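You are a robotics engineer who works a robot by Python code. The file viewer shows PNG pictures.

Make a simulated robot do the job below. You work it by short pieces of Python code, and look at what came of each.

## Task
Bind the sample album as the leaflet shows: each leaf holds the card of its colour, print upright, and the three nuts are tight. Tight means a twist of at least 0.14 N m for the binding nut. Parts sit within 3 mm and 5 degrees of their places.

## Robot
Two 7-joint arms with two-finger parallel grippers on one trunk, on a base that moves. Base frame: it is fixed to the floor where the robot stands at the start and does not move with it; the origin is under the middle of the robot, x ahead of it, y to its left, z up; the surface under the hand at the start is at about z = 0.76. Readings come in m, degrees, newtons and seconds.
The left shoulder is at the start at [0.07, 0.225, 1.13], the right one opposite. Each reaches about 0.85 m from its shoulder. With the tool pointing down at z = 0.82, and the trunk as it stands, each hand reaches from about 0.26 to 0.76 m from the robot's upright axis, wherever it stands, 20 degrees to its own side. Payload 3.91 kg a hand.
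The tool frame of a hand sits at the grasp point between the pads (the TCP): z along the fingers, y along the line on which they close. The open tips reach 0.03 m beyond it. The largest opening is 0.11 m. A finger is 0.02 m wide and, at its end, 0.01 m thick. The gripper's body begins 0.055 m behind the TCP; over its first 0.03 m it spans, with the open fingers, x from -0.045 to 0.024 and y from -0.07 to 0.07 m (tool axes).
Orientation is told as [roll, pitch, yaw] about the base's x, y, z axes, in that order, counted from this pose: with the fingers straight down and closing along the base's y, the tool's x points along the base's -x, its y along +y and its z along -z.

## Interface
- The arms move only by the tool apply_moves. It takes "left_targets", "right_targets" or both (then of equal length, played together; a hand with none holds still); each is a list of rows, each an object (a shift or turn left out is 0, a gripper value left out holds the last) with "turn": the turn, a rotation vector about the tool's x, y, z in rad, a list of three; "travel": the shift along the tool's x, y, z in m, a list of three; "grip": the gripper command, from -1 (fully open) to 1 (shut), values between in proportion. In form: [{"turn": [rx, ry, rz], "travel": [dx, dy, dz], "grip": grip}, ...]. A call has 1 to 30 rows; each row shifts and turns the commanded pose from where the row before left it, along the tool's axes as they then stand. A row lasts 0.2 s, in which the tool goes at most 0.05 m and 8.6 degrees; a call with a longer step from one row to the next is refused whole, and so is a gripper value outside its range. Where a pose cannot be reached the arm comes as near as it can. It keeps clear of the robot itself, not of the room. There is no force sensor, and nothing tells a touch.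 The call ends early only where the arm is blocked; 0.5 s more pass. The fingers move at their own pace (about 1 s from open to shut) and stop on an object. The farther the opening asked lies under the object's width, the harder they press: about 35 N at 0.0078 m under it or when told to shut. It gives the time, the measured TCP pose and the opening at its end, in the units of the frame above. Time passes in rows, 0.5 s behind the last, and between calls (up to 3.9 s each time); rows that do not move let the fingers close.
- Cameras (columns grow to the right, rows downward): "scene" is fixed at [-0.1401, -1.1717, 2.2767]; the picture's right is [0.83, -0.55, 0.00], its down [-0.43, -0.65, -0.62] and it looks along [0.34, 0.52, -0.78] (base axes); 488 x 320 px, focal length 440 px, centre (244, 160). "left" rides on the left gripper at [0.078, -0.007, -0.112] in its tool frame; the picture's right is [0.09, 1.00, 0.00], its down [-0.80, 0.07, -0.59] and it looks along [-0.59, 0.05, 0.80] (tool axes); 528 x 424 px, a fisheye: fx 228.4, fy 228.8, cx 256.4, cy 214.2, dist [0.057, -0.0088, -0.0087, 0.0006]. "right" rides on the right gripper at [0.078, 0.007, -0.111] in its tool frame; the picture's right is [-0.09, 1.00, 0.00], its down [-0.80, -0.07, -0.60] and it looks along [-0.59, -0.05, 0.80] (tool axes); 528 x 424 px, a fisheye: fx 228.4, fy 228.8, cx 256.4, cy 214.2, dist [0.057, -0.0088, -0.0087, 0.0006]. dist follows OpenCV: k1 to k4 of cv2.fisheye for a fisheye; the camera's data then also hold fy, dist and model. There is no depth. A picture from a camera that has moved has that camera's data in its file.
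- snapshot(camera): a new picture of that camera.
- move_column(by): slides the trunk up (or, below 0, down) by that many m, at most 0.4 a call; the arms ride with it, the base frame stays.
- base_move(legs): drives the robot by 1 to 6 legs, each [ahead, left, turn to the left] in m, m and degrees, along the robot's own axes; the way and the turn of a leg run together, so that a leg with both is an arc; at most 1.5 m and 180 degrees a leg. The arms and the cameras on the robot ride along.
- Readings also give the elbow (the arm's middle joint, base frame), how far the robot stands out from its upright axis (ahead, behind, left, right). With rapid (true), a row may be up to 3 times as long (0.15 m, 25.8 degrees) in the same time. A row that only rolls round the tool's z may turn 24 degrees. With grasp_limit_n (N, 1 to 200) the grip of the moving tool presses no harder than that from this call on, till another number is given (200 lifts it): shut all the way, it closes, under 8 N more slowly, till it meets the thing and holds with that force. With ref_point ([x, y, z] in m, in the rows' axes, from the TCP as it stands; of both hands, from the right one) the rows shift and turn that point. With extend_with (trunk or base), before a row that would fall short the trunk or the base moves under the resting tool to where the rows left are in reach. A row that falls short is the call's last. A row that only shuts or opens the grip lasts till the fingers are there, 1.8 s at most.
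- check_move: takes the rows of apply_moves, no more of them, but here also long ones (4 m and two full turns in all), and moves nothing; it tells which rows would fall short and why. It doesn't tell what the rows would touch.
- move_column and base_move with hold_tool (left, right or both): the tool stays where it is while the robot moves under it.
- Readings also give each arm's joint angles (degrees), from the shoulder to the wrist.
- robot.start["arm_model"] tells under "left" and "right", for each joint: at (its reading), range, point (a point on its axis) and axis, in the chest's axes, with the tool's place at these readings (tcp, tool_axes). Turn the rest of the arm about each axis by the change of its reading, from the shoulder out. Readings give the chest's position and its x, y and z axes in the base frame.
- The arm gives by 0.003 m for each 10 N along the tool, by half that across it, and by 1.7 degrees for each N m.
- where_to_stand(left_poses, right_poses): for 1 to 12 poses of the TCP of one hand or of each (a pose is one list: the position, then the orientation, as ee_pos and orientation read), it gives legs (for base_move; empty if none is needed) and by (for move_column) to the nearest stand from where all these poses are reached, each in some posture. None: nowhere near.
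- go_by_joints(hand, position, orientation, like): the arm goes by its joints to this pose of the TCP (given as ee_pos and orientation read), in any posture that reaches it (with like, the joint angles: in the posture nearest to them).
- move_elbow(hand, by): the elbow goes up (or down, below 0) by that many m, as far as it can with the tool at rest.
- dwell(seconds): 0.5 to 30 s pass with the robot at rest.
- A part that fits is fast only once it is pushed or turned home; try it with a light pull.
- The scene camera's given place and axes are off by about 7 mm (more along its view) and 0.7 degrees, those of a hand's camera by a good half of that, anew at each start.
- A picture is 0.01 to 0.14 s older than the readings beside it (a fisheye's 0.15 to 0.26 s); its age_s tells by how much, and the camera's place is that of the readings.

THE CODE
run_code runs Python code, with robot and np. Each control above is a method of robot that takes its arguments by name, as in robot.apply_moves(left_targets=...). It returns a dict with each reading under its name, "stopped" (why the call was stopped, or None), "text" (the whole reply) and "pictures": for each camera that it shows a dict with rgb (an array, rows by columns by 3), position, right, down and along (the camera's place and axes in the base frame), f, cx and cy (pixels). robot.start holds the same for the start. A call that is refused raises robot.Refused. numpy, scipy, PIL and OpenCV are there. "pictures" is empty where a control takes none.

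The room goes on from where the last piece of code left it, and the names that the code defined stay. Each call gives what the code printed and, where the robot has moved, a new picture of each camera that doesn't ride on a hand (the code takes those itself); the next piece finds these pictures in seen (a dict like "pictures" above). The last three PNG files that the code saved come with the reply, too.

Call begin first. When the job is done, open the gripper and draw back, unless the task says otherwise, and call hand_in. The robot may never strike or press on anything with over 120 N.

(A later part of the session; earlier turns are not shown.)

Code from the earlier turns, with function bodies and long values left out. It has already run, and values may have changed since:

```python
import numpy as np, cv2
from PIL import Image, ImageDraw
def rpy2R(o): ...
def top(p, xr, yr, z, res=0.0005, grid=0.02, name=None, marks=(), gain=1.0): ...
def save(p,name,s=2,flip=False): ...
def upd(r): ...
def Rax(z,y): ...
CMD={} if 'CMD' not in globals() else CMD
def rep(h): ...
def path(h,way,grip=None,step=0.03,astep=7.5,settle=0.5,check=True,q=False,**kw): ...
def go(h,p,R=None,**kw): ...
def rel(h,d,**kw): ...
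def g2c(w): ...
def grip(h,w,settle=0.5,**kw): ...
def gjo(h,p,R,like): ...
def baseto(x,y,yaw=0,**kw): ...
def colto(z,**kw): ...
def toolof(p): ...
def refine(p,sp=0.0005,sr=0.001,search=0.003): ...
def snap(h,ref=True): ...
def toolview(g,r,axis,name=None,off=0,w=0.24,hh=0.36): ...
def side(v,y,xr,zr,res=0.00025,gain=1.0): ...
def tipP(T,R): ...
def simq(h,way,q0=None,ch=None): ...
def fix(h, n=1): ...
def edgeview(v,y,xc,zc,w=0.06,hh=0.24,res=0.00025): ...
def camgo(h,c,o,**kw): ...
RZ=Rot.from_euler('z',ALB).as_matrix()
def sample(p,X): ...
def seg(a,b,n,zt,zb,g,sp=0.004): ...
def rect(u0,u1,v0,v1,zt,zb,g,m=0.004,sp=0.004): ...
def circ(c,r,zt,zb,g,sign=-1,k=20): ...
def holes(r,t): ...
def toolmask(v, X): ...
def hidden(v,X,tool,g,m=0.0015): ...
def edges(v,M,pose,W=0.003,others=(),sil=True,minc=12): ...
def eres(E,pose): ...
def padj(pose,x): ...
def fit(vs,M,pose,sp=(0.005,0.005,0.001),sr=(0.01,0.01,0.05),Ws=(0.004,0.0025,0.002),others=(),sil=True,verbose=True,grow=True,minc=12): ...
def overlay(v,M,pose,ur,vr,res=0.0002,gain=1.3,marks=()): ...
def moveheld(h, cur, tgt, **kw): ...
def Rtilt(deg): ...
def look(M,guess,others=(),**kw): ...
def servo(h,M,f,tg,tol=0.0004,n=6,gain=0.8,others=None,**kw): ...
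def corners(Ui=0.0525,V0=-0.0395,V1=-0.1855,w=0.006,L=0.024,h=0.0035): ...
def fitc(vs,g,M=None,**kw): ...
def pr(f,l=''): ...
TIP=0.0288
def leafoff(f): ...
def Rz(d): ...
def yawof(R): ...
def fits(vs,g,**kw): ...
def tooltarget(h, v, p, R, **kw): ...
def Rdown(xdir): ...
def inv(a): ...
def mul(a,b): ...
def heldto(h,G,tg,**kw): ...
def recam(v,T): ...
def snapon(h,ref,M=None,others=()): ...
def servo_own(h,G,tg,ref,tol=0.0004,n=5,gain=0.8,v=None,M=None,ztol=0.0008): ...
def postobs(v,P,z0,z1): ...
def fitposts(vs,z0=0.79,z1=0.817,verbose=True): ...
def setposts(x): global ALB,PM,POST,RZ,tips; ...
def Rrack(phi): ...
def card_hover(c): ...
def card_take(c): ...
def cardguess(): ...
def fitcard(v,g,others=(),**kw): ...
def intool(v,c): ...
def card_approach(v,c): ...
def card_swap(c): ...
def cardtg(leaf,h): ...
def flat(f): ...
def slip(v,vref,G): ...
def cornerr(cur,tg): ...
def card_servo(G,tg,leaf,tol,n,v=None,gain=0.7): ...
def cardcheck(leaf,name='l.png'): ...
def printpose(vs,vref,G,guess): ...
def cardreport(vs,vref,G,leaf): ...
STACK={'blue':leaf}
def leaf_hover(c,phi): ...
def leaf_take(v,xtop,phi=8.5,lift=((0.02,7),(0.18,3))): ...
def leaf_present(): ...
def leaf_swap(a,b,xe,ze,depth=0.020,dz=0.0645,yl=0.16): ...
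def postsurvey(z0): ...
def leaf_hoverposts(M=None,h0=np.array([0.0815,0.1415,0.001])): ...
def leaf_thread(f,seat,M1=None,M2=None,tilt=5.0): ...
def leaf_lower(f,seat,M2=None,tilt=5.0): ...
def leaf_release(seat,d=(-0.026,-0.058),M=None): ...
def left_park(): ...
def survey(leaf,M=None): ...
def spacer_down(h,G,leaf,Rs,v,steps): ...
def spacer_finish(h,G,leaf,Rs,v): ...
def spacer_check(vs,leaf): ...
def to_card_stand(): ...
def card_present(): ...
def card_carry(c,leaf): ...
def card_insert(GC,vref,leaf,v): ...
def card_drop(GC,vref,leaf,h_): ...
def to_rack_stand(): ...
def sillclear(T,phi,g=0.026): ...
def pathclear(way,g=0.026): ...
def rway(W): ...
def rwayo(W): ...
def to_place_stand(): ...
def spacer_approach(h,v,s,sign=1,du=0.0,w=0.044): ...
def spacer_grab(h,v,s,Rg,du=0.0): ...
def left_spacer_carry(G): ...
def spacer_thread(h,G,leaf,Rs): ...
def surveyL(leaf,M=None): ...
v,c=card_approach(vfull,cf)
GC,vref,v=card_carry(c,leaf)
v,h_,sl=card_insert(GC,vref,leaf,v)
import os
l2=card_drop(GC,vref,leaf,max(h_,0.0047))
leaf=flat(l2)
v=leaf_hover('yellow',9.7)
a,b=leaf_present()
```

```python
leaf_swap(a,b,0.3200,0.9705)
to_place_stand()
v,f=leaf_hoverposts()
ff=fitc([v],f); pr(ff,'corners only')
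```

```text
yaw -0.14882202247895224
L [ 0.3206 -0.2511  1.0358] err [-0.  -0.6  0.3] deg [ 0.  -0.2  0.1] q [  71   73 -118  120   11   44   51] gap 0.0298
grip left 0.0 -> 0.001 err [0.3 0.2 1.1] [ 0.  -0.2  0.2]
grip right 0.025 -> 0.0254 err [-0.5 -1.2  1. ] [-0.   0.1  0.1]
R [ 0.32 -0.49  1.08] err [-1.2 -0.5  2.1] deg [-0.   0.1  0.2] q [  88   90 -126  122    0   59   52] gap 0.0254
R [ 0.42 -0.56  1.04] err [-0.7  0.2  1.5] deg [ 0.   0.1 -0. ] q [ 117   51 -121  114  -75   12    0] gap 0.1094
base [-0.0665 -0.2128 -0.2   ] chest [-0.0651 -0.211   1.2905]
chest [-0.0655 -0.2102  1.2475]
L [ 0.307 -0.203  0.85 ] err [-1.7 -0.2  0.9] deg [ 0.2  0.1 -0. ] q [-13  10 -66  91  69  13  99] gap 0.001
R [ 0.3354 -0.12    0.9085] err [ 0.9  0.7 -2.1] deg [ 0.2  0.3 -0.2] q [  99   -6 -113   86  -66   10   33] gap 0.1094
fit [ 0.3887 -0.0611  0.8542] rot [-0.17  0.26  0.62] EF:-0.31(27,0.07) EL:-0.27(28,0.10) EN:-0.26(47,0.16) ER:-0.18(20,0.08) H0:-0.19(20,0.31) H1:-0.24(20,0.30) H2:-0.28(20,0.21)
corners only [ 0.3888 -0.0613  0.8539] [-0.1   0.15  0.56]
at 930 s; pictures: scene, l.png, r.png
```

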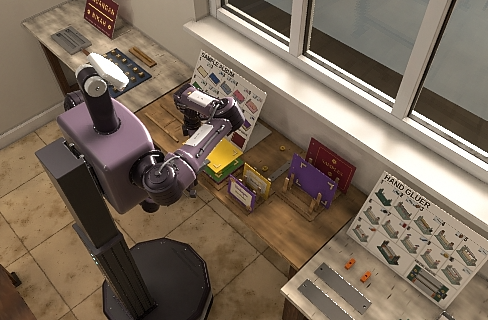

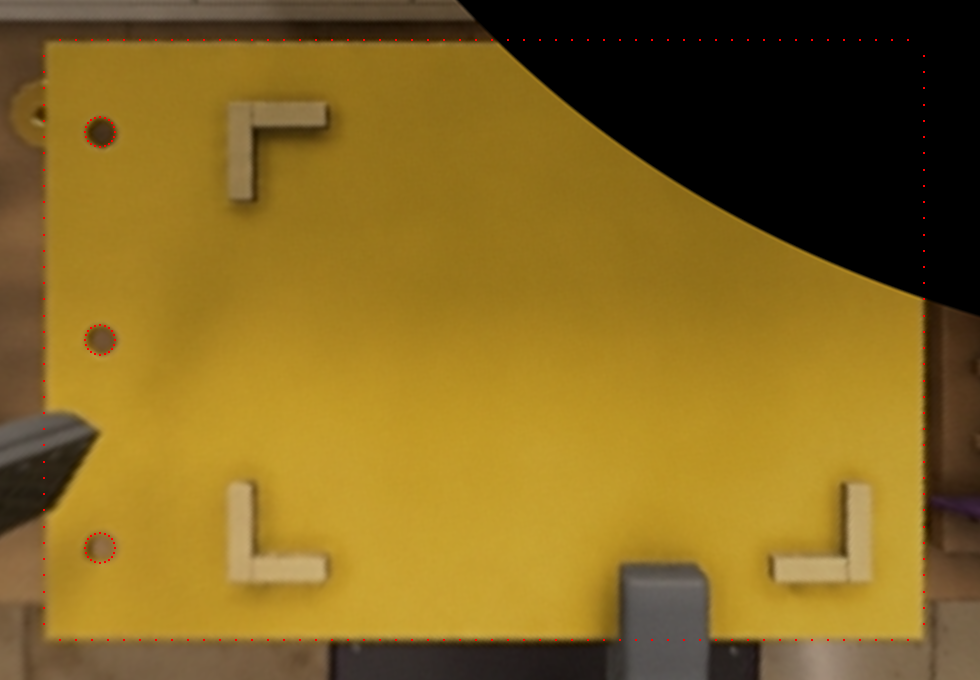

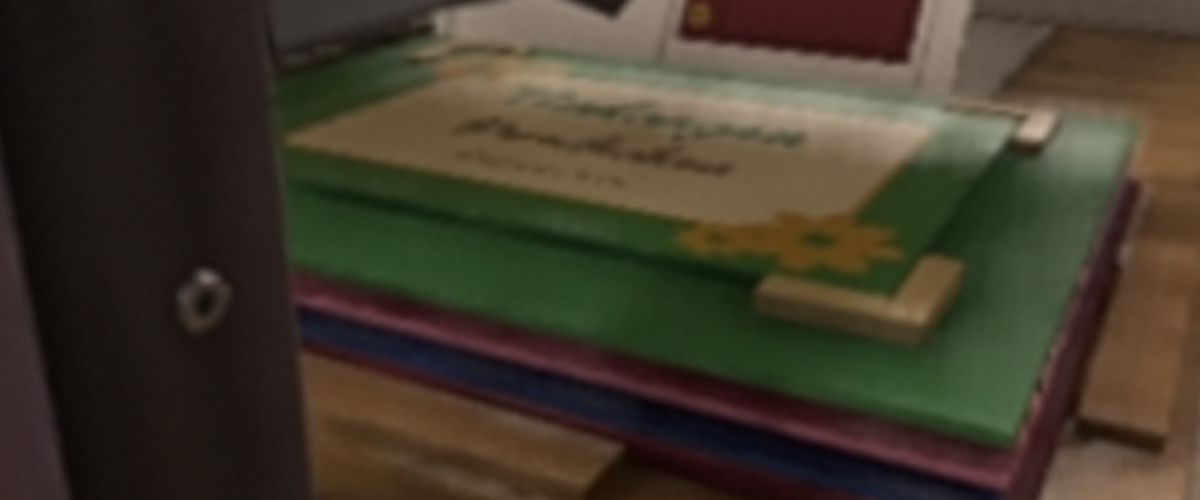

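```python
setposts(np.array([0.3910,-0.0617,np.radians(0.6)]))
seat=0.7947
v,f=leaf_thread(f,seat)
```

```text
L [ 0.3092 -0.2035  0.8373] err [-0.4  2.   0.7] deg [ 0.1 -0.   0. ] q [-14   8 -64  87  67  15 106] gap 0.001
fit [ 0.3916 -0.0623  0.8292] rot [-4.83 -0.28  0.65] C:-0.20(104,0.12) EF:-0.27(27,0.08) EL:-0.20(36,0.09) EN:-0.21(47,0.19) ER:-0.07(9,0.13) H0:-0.19(20,0.28) H1:-0.10(20,0.19) H2:-0.19(20,0.13)
 n 24 off [ 0.75 -0.26 -0.51] [ 0.09 -0.11  0.06] err [ 0.1  1.6 -0.1]
 n 24 off [ 0.73 -0.14  1.07] [ 0.04 -0.06  0.05] err [0.3 1.7 0.1]
 n 24 off [-0.04  0.24 -1.13] [-0.06  0.04  0.06] err [0.5 2.2 0.5]
 n 24 off [-0.54 -0.67 -0.08] [-0.11  0.05  0.06] err [ 0.6 -0.1  0.2]
 n 24 off [ 0.42 -0.2   0.21] [-0.08  0.03  0.05] err [ 0.   0.6 -0.1]
 n 24 off [ 0.47  0.34 -0.28] [-0.12  0.15 -0.47] err [-0.5  2.8 -0.3]
 n 24 off [-0.18  0.38 -0.18] [ 0.18 -0.05  0.07] err [0.2 1.  0.1]
 n 24 off [ 0.29 -0.22  0.16] [ 0.13 -0.08  0.05] err [-0.4  1.5  0.5]
 n 24 off [-0.59 -0.71  0.69] [ 0.18 -0.11  0.08] err [-0.9  0.3  0. ]
at 943 s; pictures: scene, l.png
```

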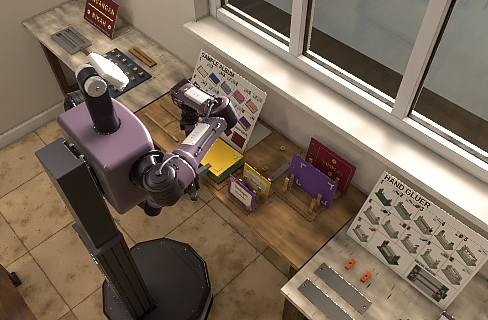

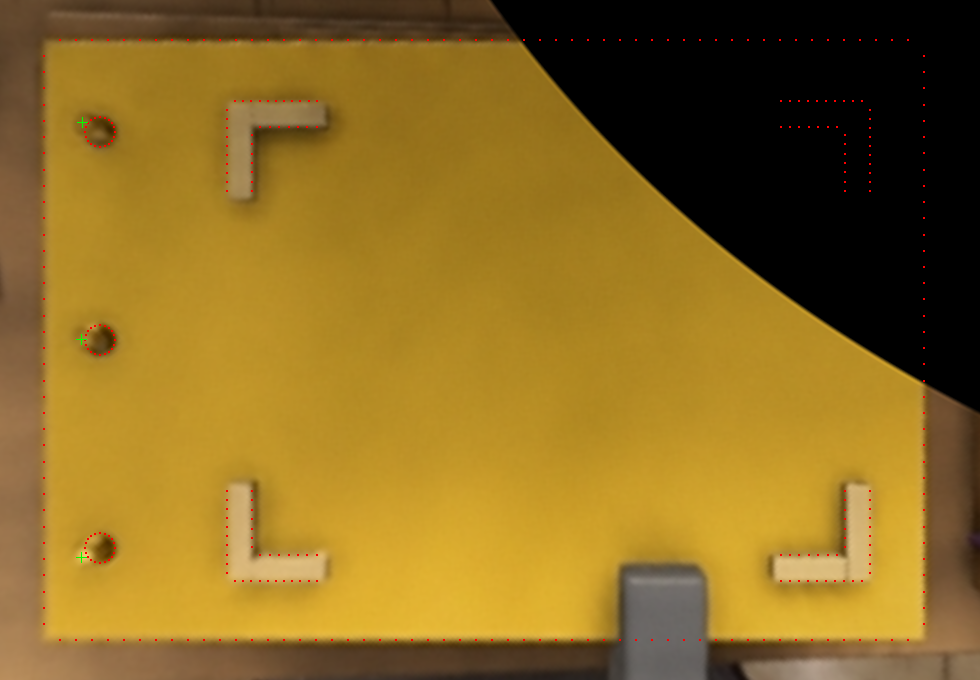

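```python
a,f=leaf_lower(f,seat)
vs,f=leaf_release(seat)
leaf=survey(f)
```

```text
n 24 off [-0.34  0.21 -0.81] [-0.16  0.35 -0.12] err [-0.9  2.2  0.7]
 n 24 off [ 0.88  0.14 -0.65] [-0.22 -0.28 -0.09] err [-0.   0.8  0.1]
tcp [ 0.3086 -0.202   0.8081]
grip left 0.008 -> 0.0082 err [-0.6  1.2  0.4] [ 0.   0.  -0.1]
L [ 0.2822 -0.2603  0.8074] err [0.1 0.7 1.4] deg [ 0.   0.  -0.1] q [-14  -4 -64  71  70  22 110] gap 0.0082
L [ 0.2422 -0.2603  0.8074] err [1.1 0.7 0.5] deg [-0.1  0.  -0. ] q [-20  -4 -64  73  70  28 108] gap 0.0082
  holes [ 0.6 -0.4] centre [ 1.3 -0.4] free [ 2.2 -0.4] z 0.7952 rot [-0.07 -0.19  0.45]
11 33 5 posts [ 0.3907 -0.0618] yaw 0.53 res [-0.5  -0.47  0.03  0.35  0.05 -0.07  0.25  0.09 -0.38]
moved [-0.2745 -0.07  ]
  holes [ 0.8 -0.3] centre [ 1.7 -0.3] free [ 2.7 -0.3] z 0.7950 rot [-0.02  0.    0.52]
at 963 s; pictures: scene, r.png, l.png
```

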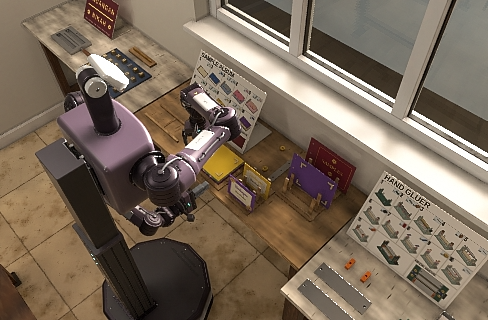

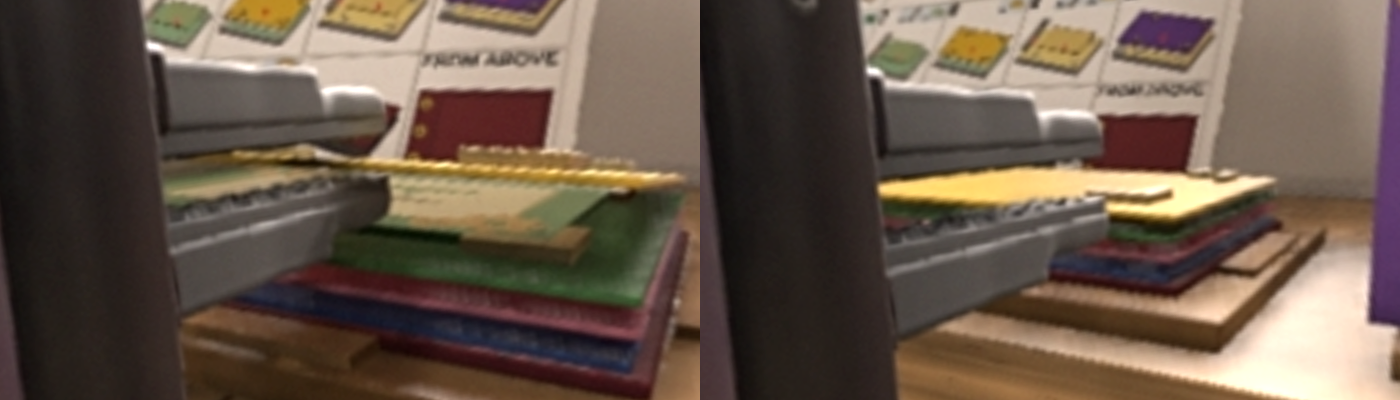

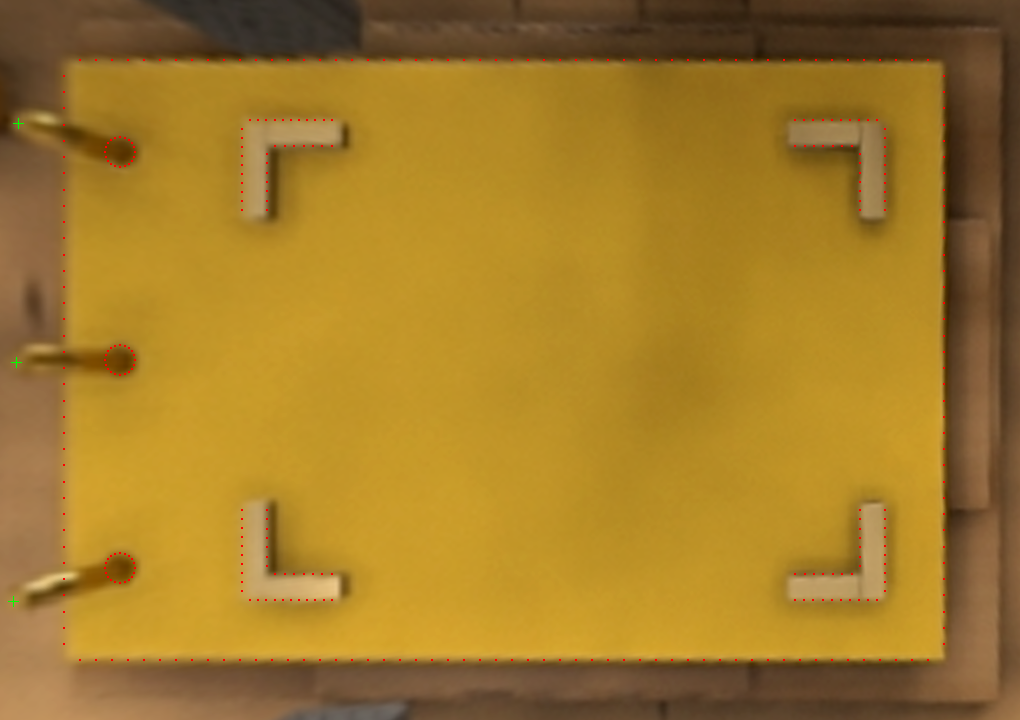

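```python
setposts(np.array([0.3909,-0.06175,np.radians(0.58)]))
def nudge(leaf,side,M=None,half=0.075,goal=0.5,vv=-0.186):
    # side +1: push on the far edge toward me; -1: push on the near edge away from me
    e=leaf[0]+leaf[1]@np.array([side*half,vv,0]); R=RZ@rpy2R([0,0,90])
    p=e+RZ[:,0]*side*(0.0108+0.004); p[2]=leaf[0][2]-0.007+TIP
    go('right',p+[0,0,0.05],R,grip=1,q=True); upd(robot.dwell(seconds=0.6)); v=snapon('right',leaf,M)
    tooltarget('right',v,p+[0,0,0.012],R,step=0.01,q=True); v=snapon('right',leaf,M); print((v['tool'][0]-p)*1000)
    tooltarget('right',v,p,R,step=0.004,q=True)
    v0=snapon('right',leaf,M); print((v0['tool'][0]-p)*1000)
    return v0,p,R
v0,p,R=nudge(leaf,1)
save(v0,'l.png',2,True)
```

```text
[ 2.4167 -0.9392 12.7461]
[-0.5179  0.044  -0.3587]
at 970 s; pictures: scene, l.png
```

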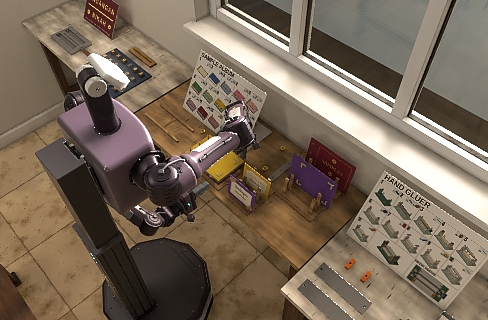

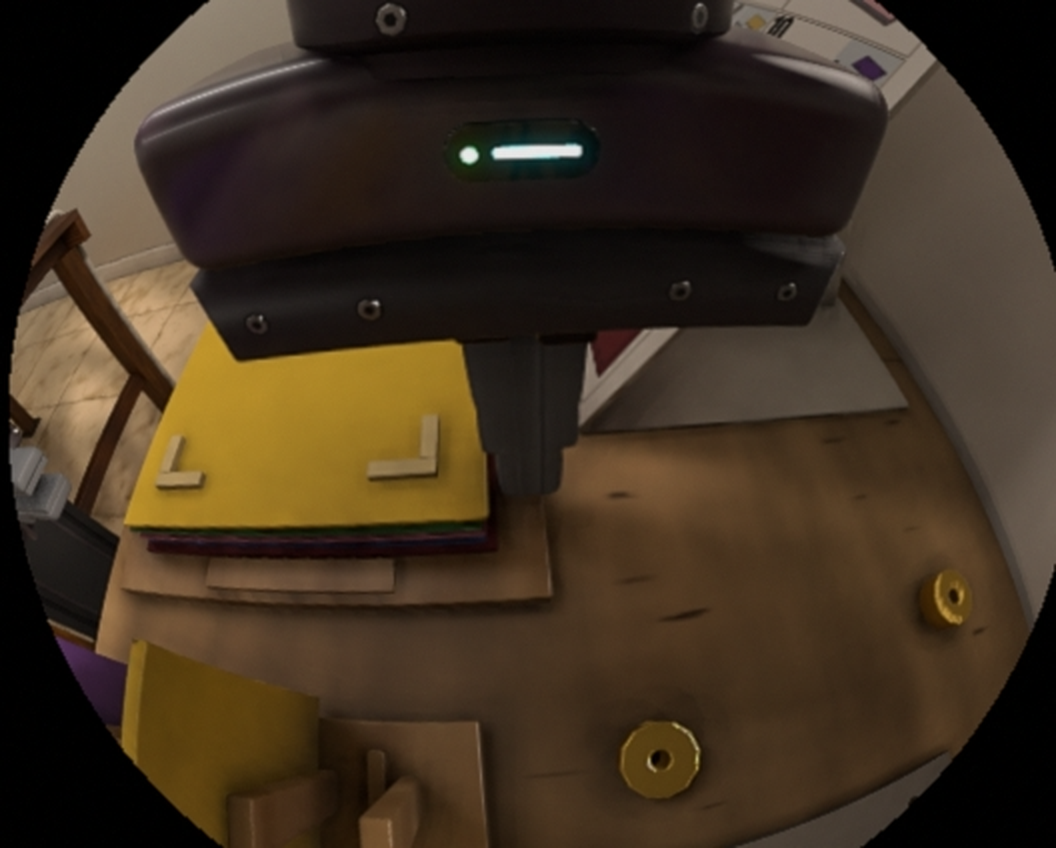

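```python
import inspect
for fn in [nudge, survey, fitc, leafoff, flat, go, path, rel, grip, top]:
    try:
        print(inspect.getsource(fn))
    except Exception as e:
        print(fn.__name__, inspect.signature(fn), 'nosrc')
print(leaf)
v=snap('right'); save(v,'r.png',2,True)
```

```text
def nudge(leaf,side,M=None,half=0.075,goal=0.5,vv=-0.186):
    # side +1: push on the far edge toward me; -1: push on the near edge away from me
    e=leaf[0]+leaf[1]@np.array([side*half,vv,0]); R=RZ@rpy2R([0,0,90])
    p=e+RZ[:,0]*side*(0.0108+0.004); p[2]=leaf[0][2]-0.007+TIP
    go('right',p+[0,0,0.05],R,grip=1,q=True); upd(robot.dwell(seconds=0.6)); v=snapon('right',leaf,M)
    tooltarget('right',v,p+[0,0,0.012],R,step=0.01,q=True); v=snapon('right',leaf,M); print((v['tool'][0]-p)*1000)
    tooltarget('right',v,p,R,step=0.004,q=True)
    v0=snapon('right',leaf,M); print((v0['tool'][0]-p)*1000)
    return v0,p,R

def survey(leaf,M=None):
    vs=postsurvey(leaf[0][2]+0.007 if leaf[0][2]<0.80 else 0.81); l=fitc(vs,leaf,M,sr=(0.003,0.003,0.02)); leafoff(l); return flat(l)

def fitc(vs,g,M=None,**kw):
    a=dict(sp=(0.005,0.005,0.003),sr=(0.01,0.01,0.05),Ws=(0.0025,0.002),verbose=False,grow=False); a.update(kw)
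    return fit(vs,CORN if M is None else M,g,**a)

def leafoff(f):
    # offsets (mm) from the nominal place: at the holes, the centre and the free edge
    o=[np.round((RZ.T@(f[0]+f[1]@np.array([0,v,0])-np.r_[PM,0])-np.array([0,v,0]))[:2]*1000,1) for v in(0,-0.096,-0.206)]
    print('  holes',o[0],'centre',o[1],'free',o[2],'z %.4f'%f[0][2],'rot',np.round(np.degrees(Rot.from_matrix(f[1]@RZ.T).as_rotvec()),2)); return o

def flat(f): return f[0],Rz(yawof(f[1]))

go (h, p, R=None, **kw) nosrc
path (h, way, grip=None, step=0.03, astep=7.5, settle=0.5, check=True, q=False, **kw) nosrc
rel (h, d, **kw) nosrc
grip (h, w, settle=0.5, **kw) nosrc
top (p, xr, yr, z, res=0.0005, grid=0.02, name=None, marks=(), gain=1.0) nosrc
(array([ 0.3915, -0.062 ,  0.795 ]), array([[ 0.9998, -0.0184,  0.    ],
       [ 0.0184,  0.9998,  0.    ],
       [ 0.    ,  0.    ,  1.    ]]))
at 970 s; pictures: r.png
```

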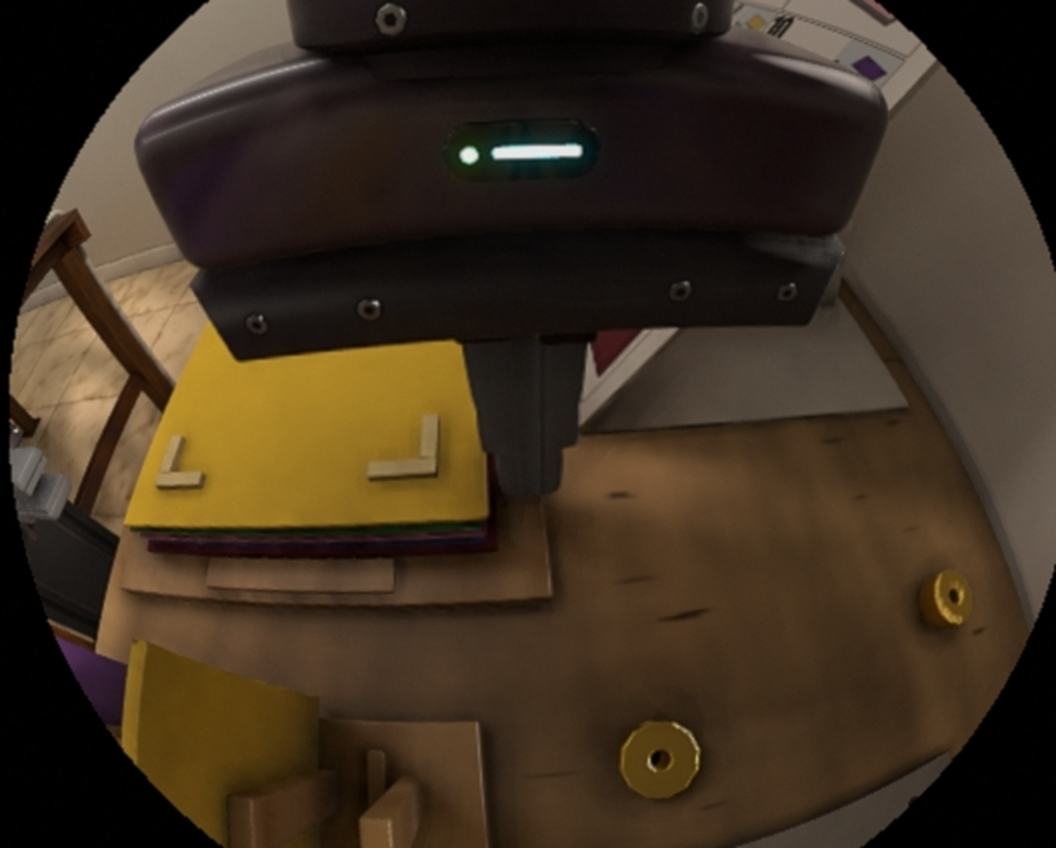

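```python
def lookleaf(leaf,M=None):
    v=snap('right'); f=fitc([v],leaf,M,sr=(0.002,0.002,0.02),sp=(0.005,0.005,0.0005)); o=leafoff(f); print('   tool',np.round(v['tool'][0],4)); return v,f,o
v,f,o=lookleaf(leaf)
for k,d in enumerate([0.003,0.0012,0.001]):
    rel('right',-RZ[:,0]*d,step=0.002,q=True)
    v,f,o=lookleaf(leaf)
save(v,'r.png',2,True)
```

```text
holes [0.5 0.7] centre [1.4 0.7] free [2.4 0.7] z 0.7953 rot [-0.06  0.03  0.53]
   tool [ 0.4843 -0.2455  0.8171]
  holes [1.6 0.2] centre [2.5 0.2] free [3.6 0.2] z 0.7952 rot [-0.04  0.02  0.54]
   tool [ 0.4829 -0.2456  0.8163]
  holes [ 1.  -0.2] centre [ 1.7 -0.2] free [ 2.6 -0.2] z 0.7950 rot [-0.01  0.01  0.47]
   tool [ 0.4796 -0.2457  0.8151]
  holes [0.2 0.1] centre [0.6 0.1] free [1.  0.1] z 0.7953 rot [-0.07  0.04  0.23]
   tool [ 0.4776 -0.2452  0.8158]
at 973 s; pictures: scene, r.png
```

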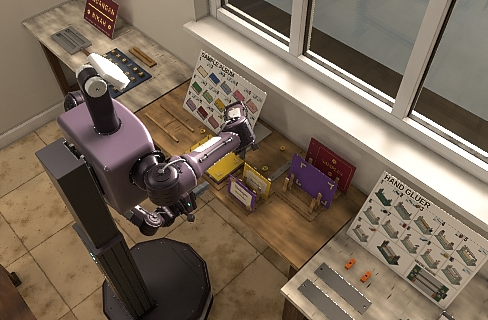

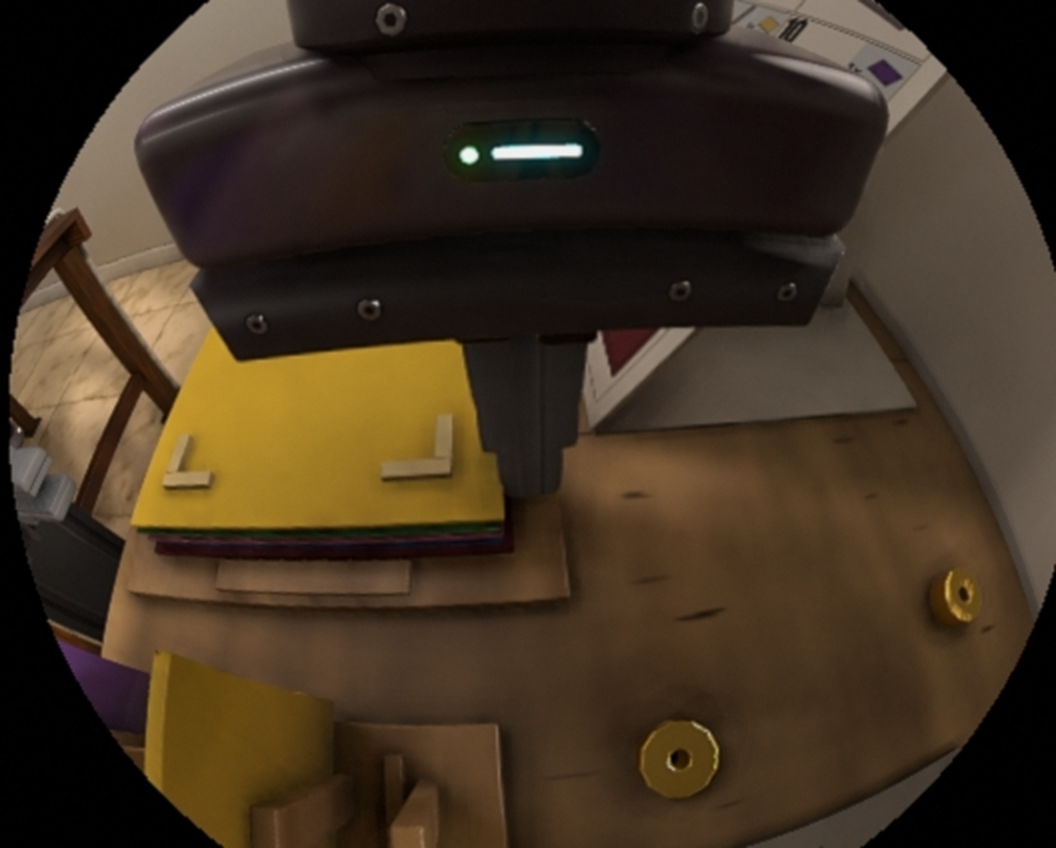

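```python
rel('right',RZ[:,0]*0.006,step=0.003,q=True)
rel('right',[0,0,0.06],step=0.02,q=True)
grip('right',0.08)
leaf=survey(f)
v=snap('right'); save(v,'r.png',2,True)
```

```text
grip right 0.08 -> 0.0804 err [ 0.7 -1.1  0.7] [ 0.  -0.2 -0. ]
10 33 5 posts [ 0.3911 -0.0619] yaw 0.58 res [-0.81 -0.81 -0.01  0.09 -0.12  0.14 -0.  ]
moved [ 0.158  -0.1598]
  holes [0.6 0.1] centre [1.  0.1] free [1.4 0.2] z 0.7950 rot [-0.09  0.07  0.23]
at 986 s; pictures: scene, r.png
```

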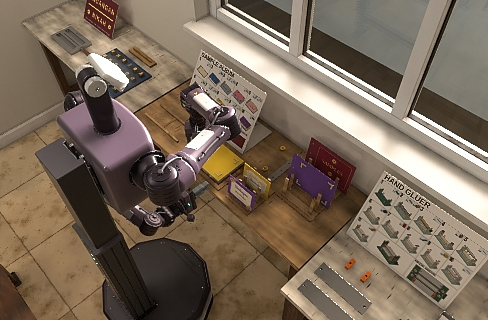

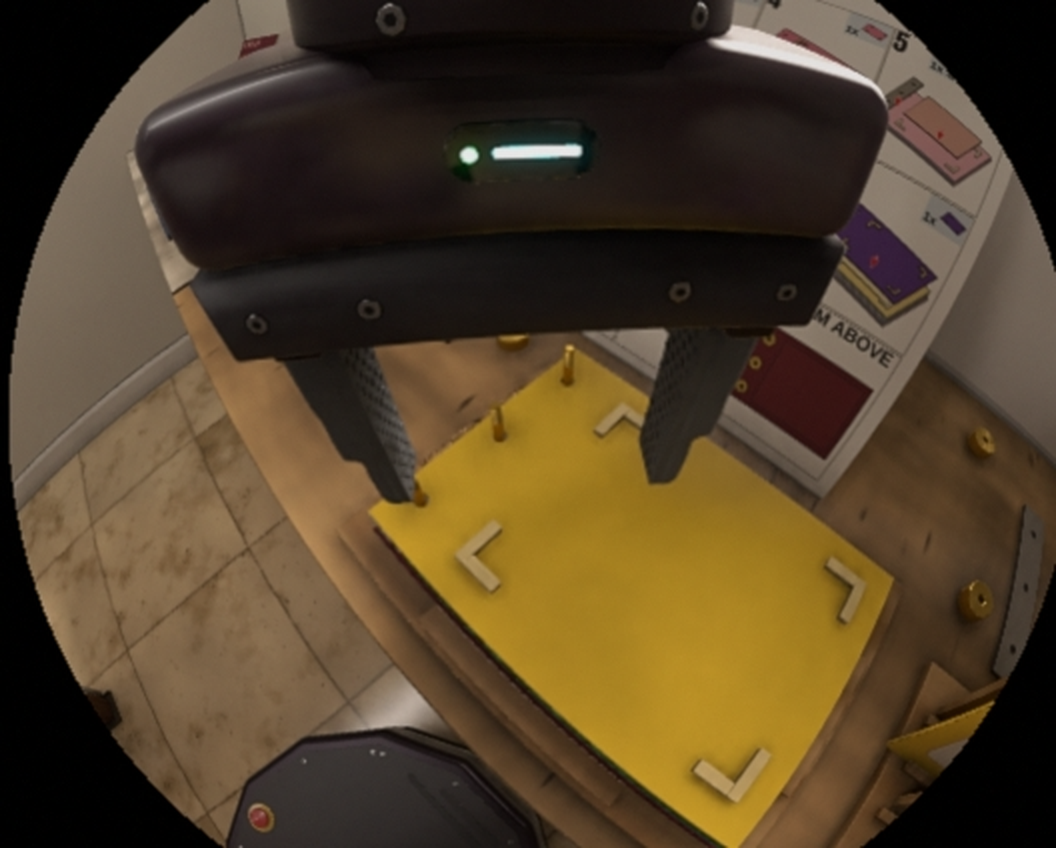

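```python
print(CMD['right'] if isinstance(CMD,dict) else CMD)
path('right',[([0.33,-0.25,0.95],[0,0,70]),([0.30,-0.45,1.0],[0,0,90])])
left_park()
colto(1.30); baseto(-0.03,0.05)
gjo('left',[0.36,0.32,1.06],[0,0,-150],[100,50,-115,110,-68,0,-20]); grip('left',0.11)
v=snap('left'); save(v,'l.png',2,True)
```

```text
(array([ 0.3656, -0.1092,  0.8785]), array([[-0.6428, -0.766 ,  0.    ],
       [-0.766 ,  0.6428,  0.    ],
       [ 0.    ,  0.    , -1.    ]]))
R [ 0.3  -0.45  1.  ] err [ 1.2 -2.2 -0.6] deg [ 0.1 -0.1 -0.3] q [ 120   60 -120  129  -78    9   66] gap 0.0804
L [0.24 0.03 1.03] err [0.6 1.2 0.7] deg [-0.  -0.2  0. ] q [-14 104 -42 117  33  70  64] gap 0.0082
chest [-0.066  -0.2106  1.2993]
base [-0.0334  0.0515 -0.4   ] chest [-0.0273  0.0523  1.3012]
L [0.36 0.32 1.06] err [-0.4 -1.1  0.3] deg [-0.3  0.3  0.1] q [ 122   63 -121  124  -80   10   -2] gap 0.0082
grip left 0.11 -> 0.1094 err [-0.4 -1.3  0.4] [0.1 0.2 0.2]
at 1010 s; pictures: scene, l.png
```

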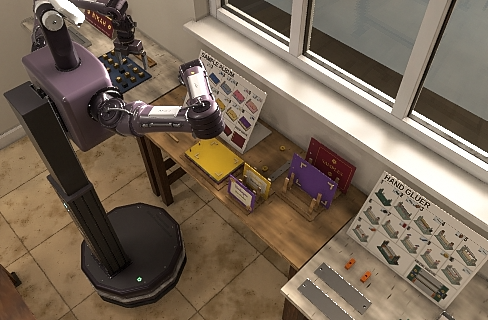

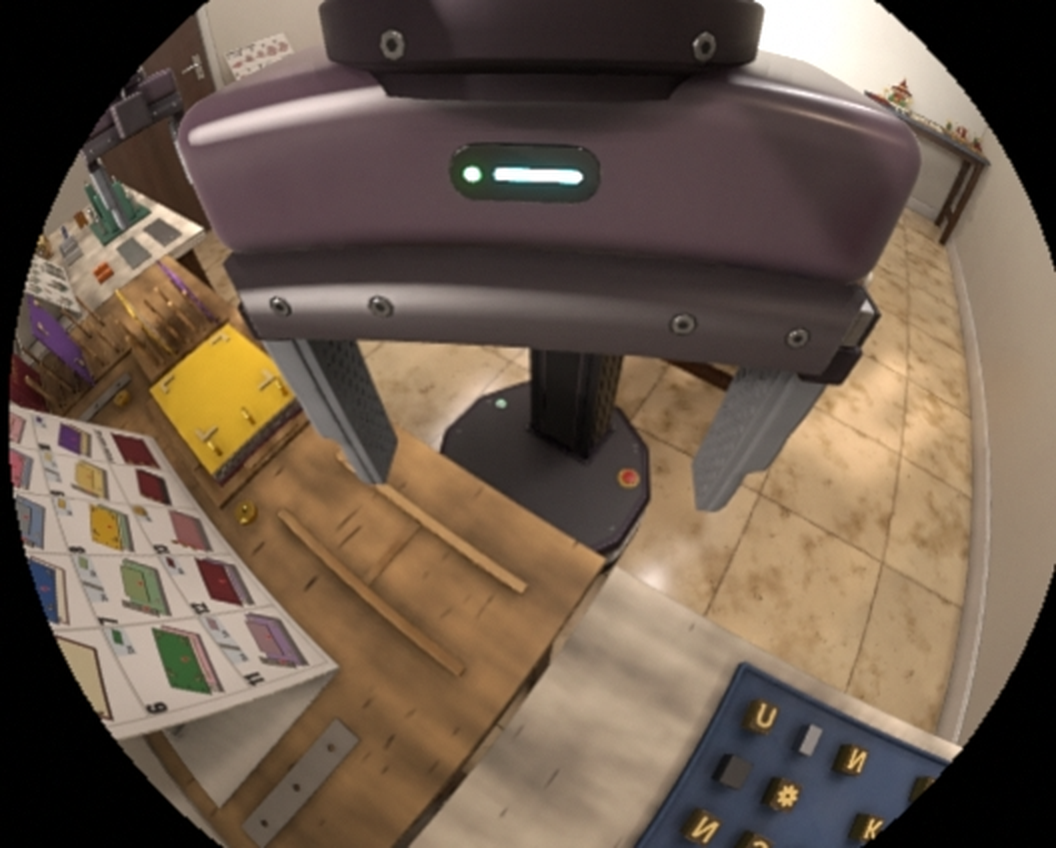

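```python
v_a=snap('left')
path('left',[([0.47,0.33,0.98],[0,0,-170]),([0.55,0.33,0.88],[0,0,-180])])
v=snap('left'); save(v,'l.png',2,True)
s=fits([v],(np.array([0.6115,0.247,0.766]),Rz(0)))
print(s[0],yawof(s[1]))
top(v,(0.46,0.74),(0.16,0.40),0.765,res=0.0004,name='t.png')
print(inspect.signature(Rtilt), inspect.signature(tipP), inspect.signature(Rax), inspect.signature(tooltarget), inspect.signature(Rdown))
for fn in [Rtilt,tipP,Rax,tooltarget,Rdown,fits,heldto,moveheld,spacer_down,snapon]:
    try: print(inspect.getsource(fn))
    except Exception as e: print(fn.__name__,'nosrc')
```

```text
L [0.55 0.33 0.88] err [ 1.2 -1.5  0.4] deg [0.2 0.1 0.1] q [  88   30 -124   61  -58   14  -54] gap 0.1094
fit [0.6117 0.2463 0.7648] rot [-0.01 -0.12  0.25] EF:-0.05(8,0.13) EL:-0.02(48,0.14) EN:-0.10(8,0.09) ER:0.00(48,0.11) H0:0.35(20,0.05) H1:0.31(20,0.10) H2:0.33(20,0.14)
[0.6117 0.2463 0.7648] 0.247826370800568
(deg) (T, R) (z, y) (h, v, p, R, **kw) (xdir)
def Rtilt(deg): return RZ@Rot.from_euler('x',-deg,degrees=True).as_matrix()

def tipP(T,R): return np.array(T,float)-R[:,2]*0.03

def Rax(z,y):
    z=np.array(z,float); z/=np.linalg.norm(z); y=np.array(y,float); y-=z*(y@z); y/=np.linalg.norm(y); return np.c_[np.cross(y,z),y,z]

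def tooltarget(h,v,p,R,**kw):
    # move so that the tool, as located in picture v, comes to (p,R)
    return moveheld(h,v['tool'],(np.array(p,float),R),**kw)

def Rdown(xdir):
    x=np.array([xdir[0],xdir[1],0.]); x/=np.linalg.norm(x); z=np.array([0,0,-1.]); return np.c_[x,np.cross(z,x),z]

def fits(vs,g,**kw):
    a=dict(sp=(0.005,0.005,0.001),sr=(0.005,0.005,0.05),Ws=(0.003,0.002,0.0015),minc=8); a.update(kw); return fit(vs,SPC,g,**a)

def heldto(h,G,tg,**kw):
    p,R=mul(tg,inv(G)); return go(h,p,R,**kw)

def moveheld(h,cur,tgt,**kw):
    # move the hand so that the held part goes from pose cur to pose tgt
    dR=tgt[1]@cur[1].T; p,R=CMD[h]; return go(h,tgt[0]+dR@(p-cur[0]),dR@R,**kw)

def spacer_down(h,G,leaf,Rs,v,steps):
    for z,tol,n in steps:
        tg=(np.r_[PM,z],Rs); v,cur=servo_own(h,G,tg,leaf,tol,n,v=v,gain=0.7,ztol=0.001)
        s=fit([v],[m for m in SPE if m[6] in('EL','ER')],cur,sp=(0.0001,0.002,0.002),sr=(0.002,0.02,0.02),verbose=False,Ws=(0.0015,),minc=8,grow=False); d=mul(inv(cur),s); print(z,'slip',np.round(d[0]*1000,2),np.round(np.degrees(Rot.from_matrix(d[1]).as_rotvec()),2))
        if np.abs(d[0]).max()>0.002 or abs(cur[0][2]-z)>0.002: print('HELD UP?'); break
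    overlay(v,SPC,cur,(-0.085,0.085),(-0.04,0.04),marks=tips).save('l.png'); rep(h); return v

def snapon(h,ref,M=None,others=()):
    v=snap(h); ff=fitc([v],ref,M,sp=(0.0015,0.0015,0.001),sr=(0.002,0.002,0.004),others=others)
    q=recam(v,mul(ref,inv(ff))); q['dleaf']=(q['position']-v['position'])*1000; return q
at 1013 s; pictures: scene, l.png, t.png
```

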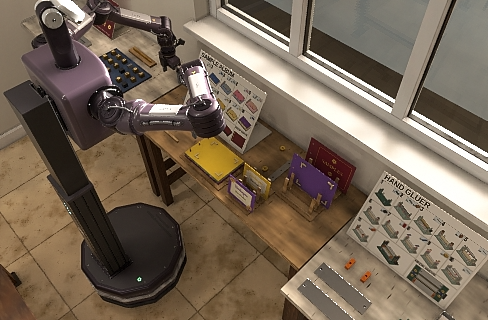

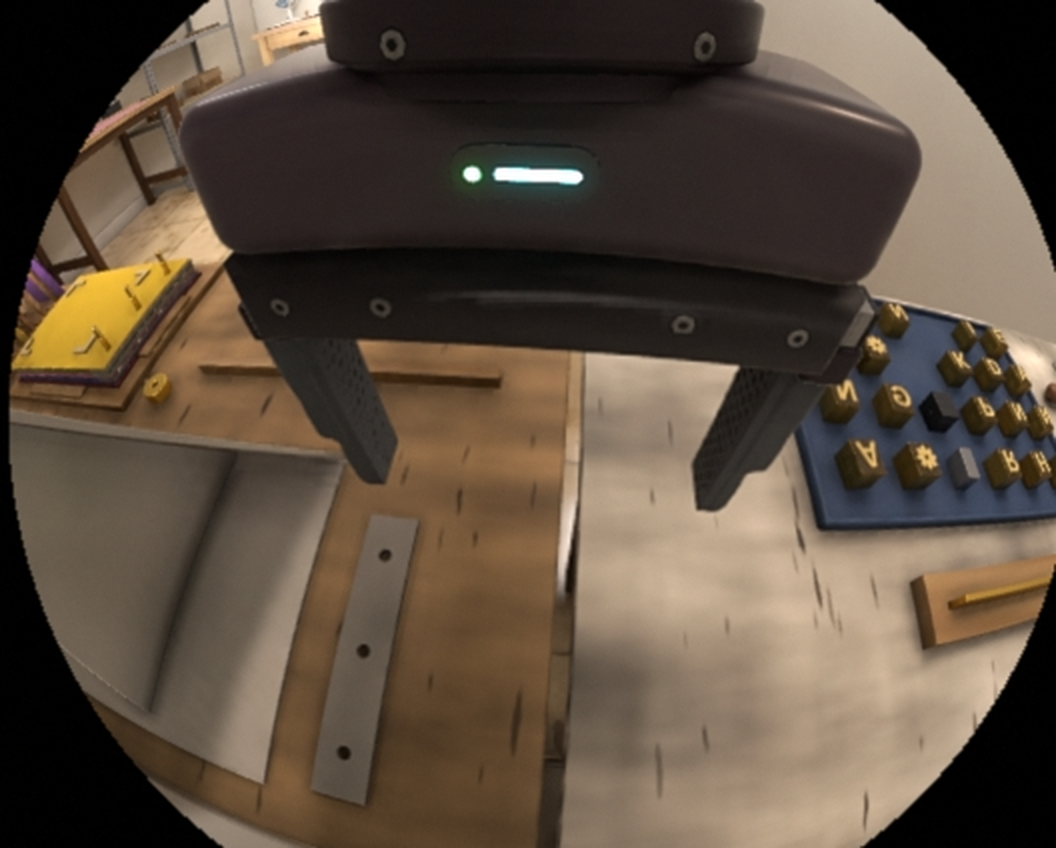

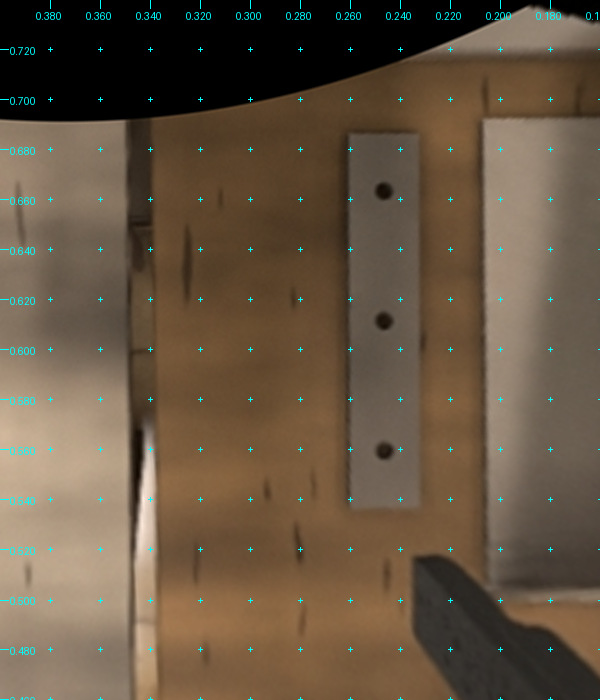

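```python
t=np.radians(28); Rt=Rax([np.sin(t),0,-np.cos(t)],[0,-1,0])
Tt=np.array([0.555,0.2478,0.7664-0.0012])
pt=tipP(Tt,Rt)
path('left',[([0.50,0.30,0.88],Rax([0.25,0,-1],[0,-1,0])),(pt-Rt[:,2]*0.07+[0,0.004,0],Rt)],grip=g2c(0.038))
upd(robot.dwell(seconds=0.6))
v=snap('left'); save(v,'l.png',2,True)
s=fits([v],s); print(np.round(v['tool'][1].T@(s[0]-v['tool'][0])*1000,1), v['tool'][0], CMD['left'][0], v['nref'])
```

```text
L [0.5081 0.2518 0.8535] err [ 0.2 -0.7 -0.1] deg [-0.1  0.3  0.2] q [  84   41 -123   95  -35  -29  -42] gap 0.0377
fit [0.6109 0.2466 0.7655] rot [-0.01 -0.09  0.2 ] EF:-0.04(8,0.17) EL:0.08(48,0.17) EN:0.16(8,0.24) ER:0.08(48,0.13) H0:0.34(20,0.12) H1:0.35(20,0.07) H2:0.35(20,0.04)
[ 48.7   3.9 127.3] [0.5085 0.2502 0.8554] [0.5081 0.2518 0.8535] 0
at 1016 s; pictures: scene, l.png
```

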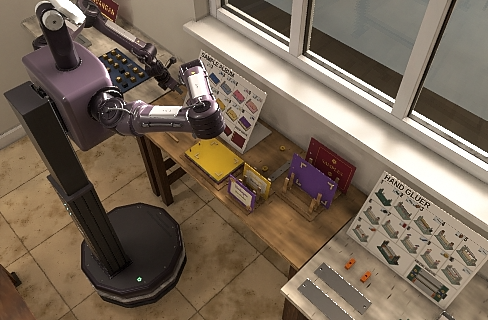

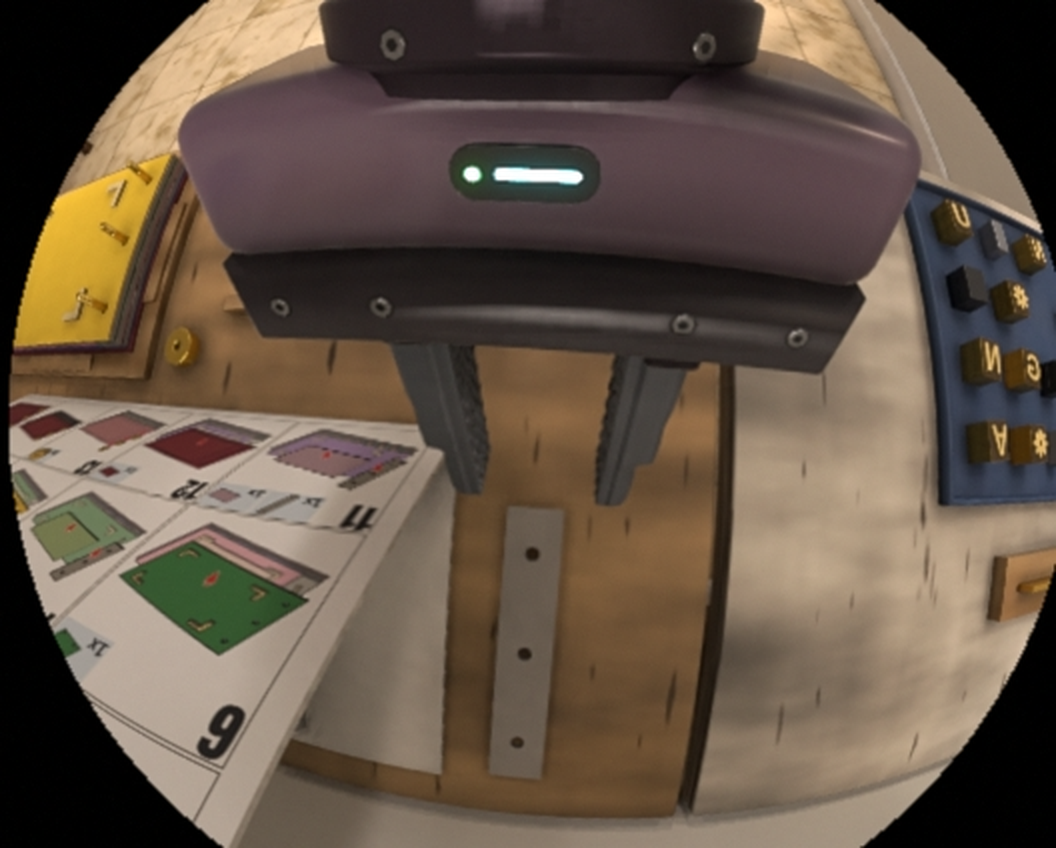

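```python
def tgt(s): return tipP(s[0]+[-0.0565,0.001,0.0004],Rt)
tooltarget('left',v,tgt(s)-Rt[:,2]*0.018,Rt,step=0.012)
v=snap('left'); s=fits([v],s); print((v['tool'][0]-tgt(s))*1000)
tooltarget('left',v,tgt(s)+[0,0,0.002],Rt,step=0.005)
v=snap('left'); s=fits([v],s); print((v['tool'][0]-tgt(s))*1000); save(v,'l.png',2,True)
```

```text
L [0.5315 0.2492 0.8064] err [-1.4  0.2  1.6] deg [-0.4  0.1 -0.1] q [  78   35 -124   84  -28  -26  -47] gap 0.0377
fit [0.6109 0.2469 0.7653] rot [-0.01 -0.01  0.22] EF:-0.02(8,0.18) EL:0.05(48,0.11) EN:-0.03(8,0.14) ER:0.07(48,0.16) H0:0.27(20,0.06) H1:0.30(20,0.05) H2:0.31(20,0.08)
[-9.8914  1.8466 15.5509]
L [0.5413 0.2474 0.7928] err [ 0.3 -0.2  0.8] deg [-0.1 -0.1 -0.2] q [  77   32 -125   79  -27  -25  -46] gap 0.0377
fit [0.6116 0.2465 0.7647] rot [0.01 0.07 0.18] EF:0.08(8,0.12) EL:0.05(48,0.09) EN:0.06(8,0.14) ER:0.07(48,0.12) H0:0.27(20,0.06) H1:0.28(20,0.10) H2:0.31(20,0.07)
[ 0.3964 -0.5828  1.8347]
at 1020 s; pictures: scene, l.png
```

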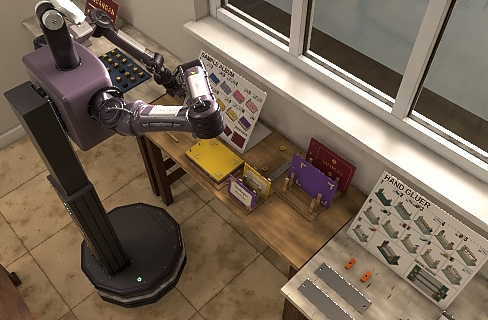

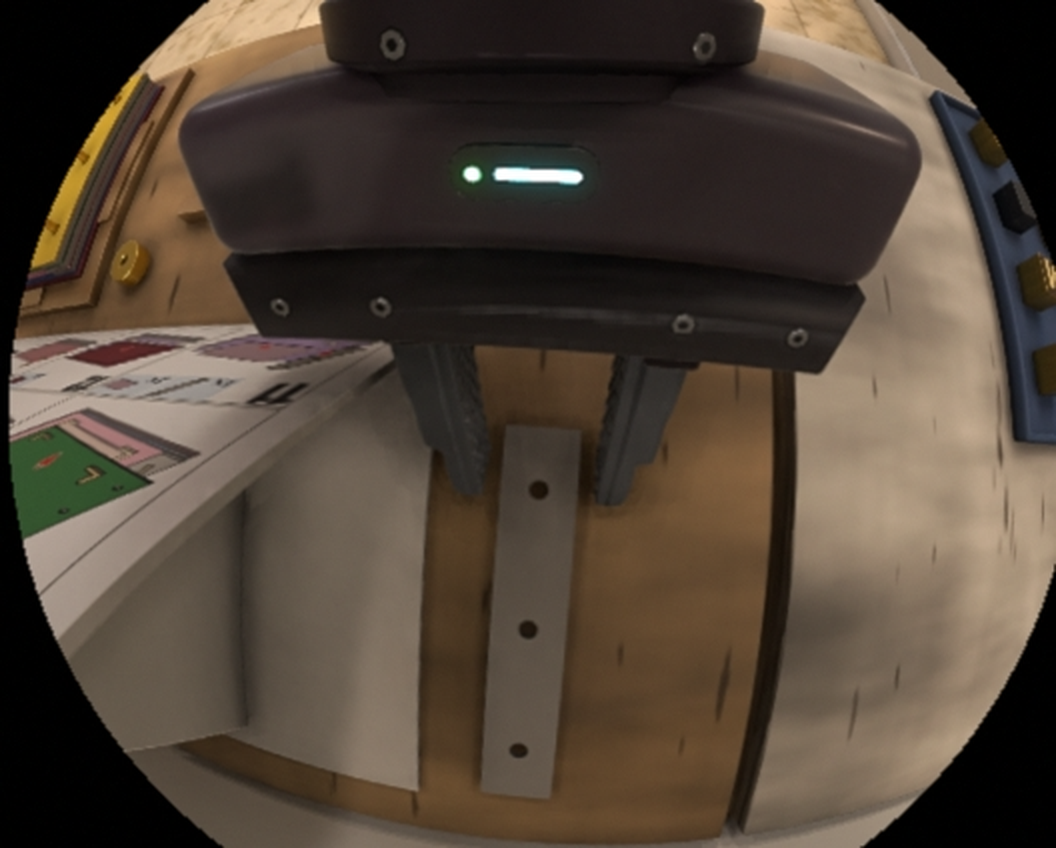

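```python
rel('left',[0,0,-0.0022],step=0.002)
grip('left',0.0245)
rel('left',[-0.012,0.008,0.0005],step=0.003)
v=snap('left'); s=fits([v],(s[0]+[-0.012,0.008,0],s[1]),sr=(0.01,0.02,0.1)); save(v,'l.png',2,True)
```

```text
L [0.5413 0.2474 0.7906] err [-0.2 -0.2  0.2] deg [-0.1 -0.1 -0.1] q [  76   32 -125   78  -27  -24  -46] gap 0.0376
grip left 0.0245 -> 0.027 err [-0.1 -0.1  0.3] [-0.1  0.  -0.1]
L [0.5293 0.2554 0.7911] err [ 0.4  0.2 -0. ] deg [-0.1  0.1 -0.1] q [  76   34 -124   82  -27  -26  -47] gap 0.027
fit [0.5983 0.2543 0.7652] rot [ 0.05  0.07 -0.07] EF:0.01(8,0.12) EL:0.05(38,0.11) EN:0.07(8,0.11) ER:0.04(38,0.12) H0:0.26(20,0.10) H1:0.24(20,0.07) H2:0.34(20,0.05)
at 1025 s; pictures: scene, l.png
```

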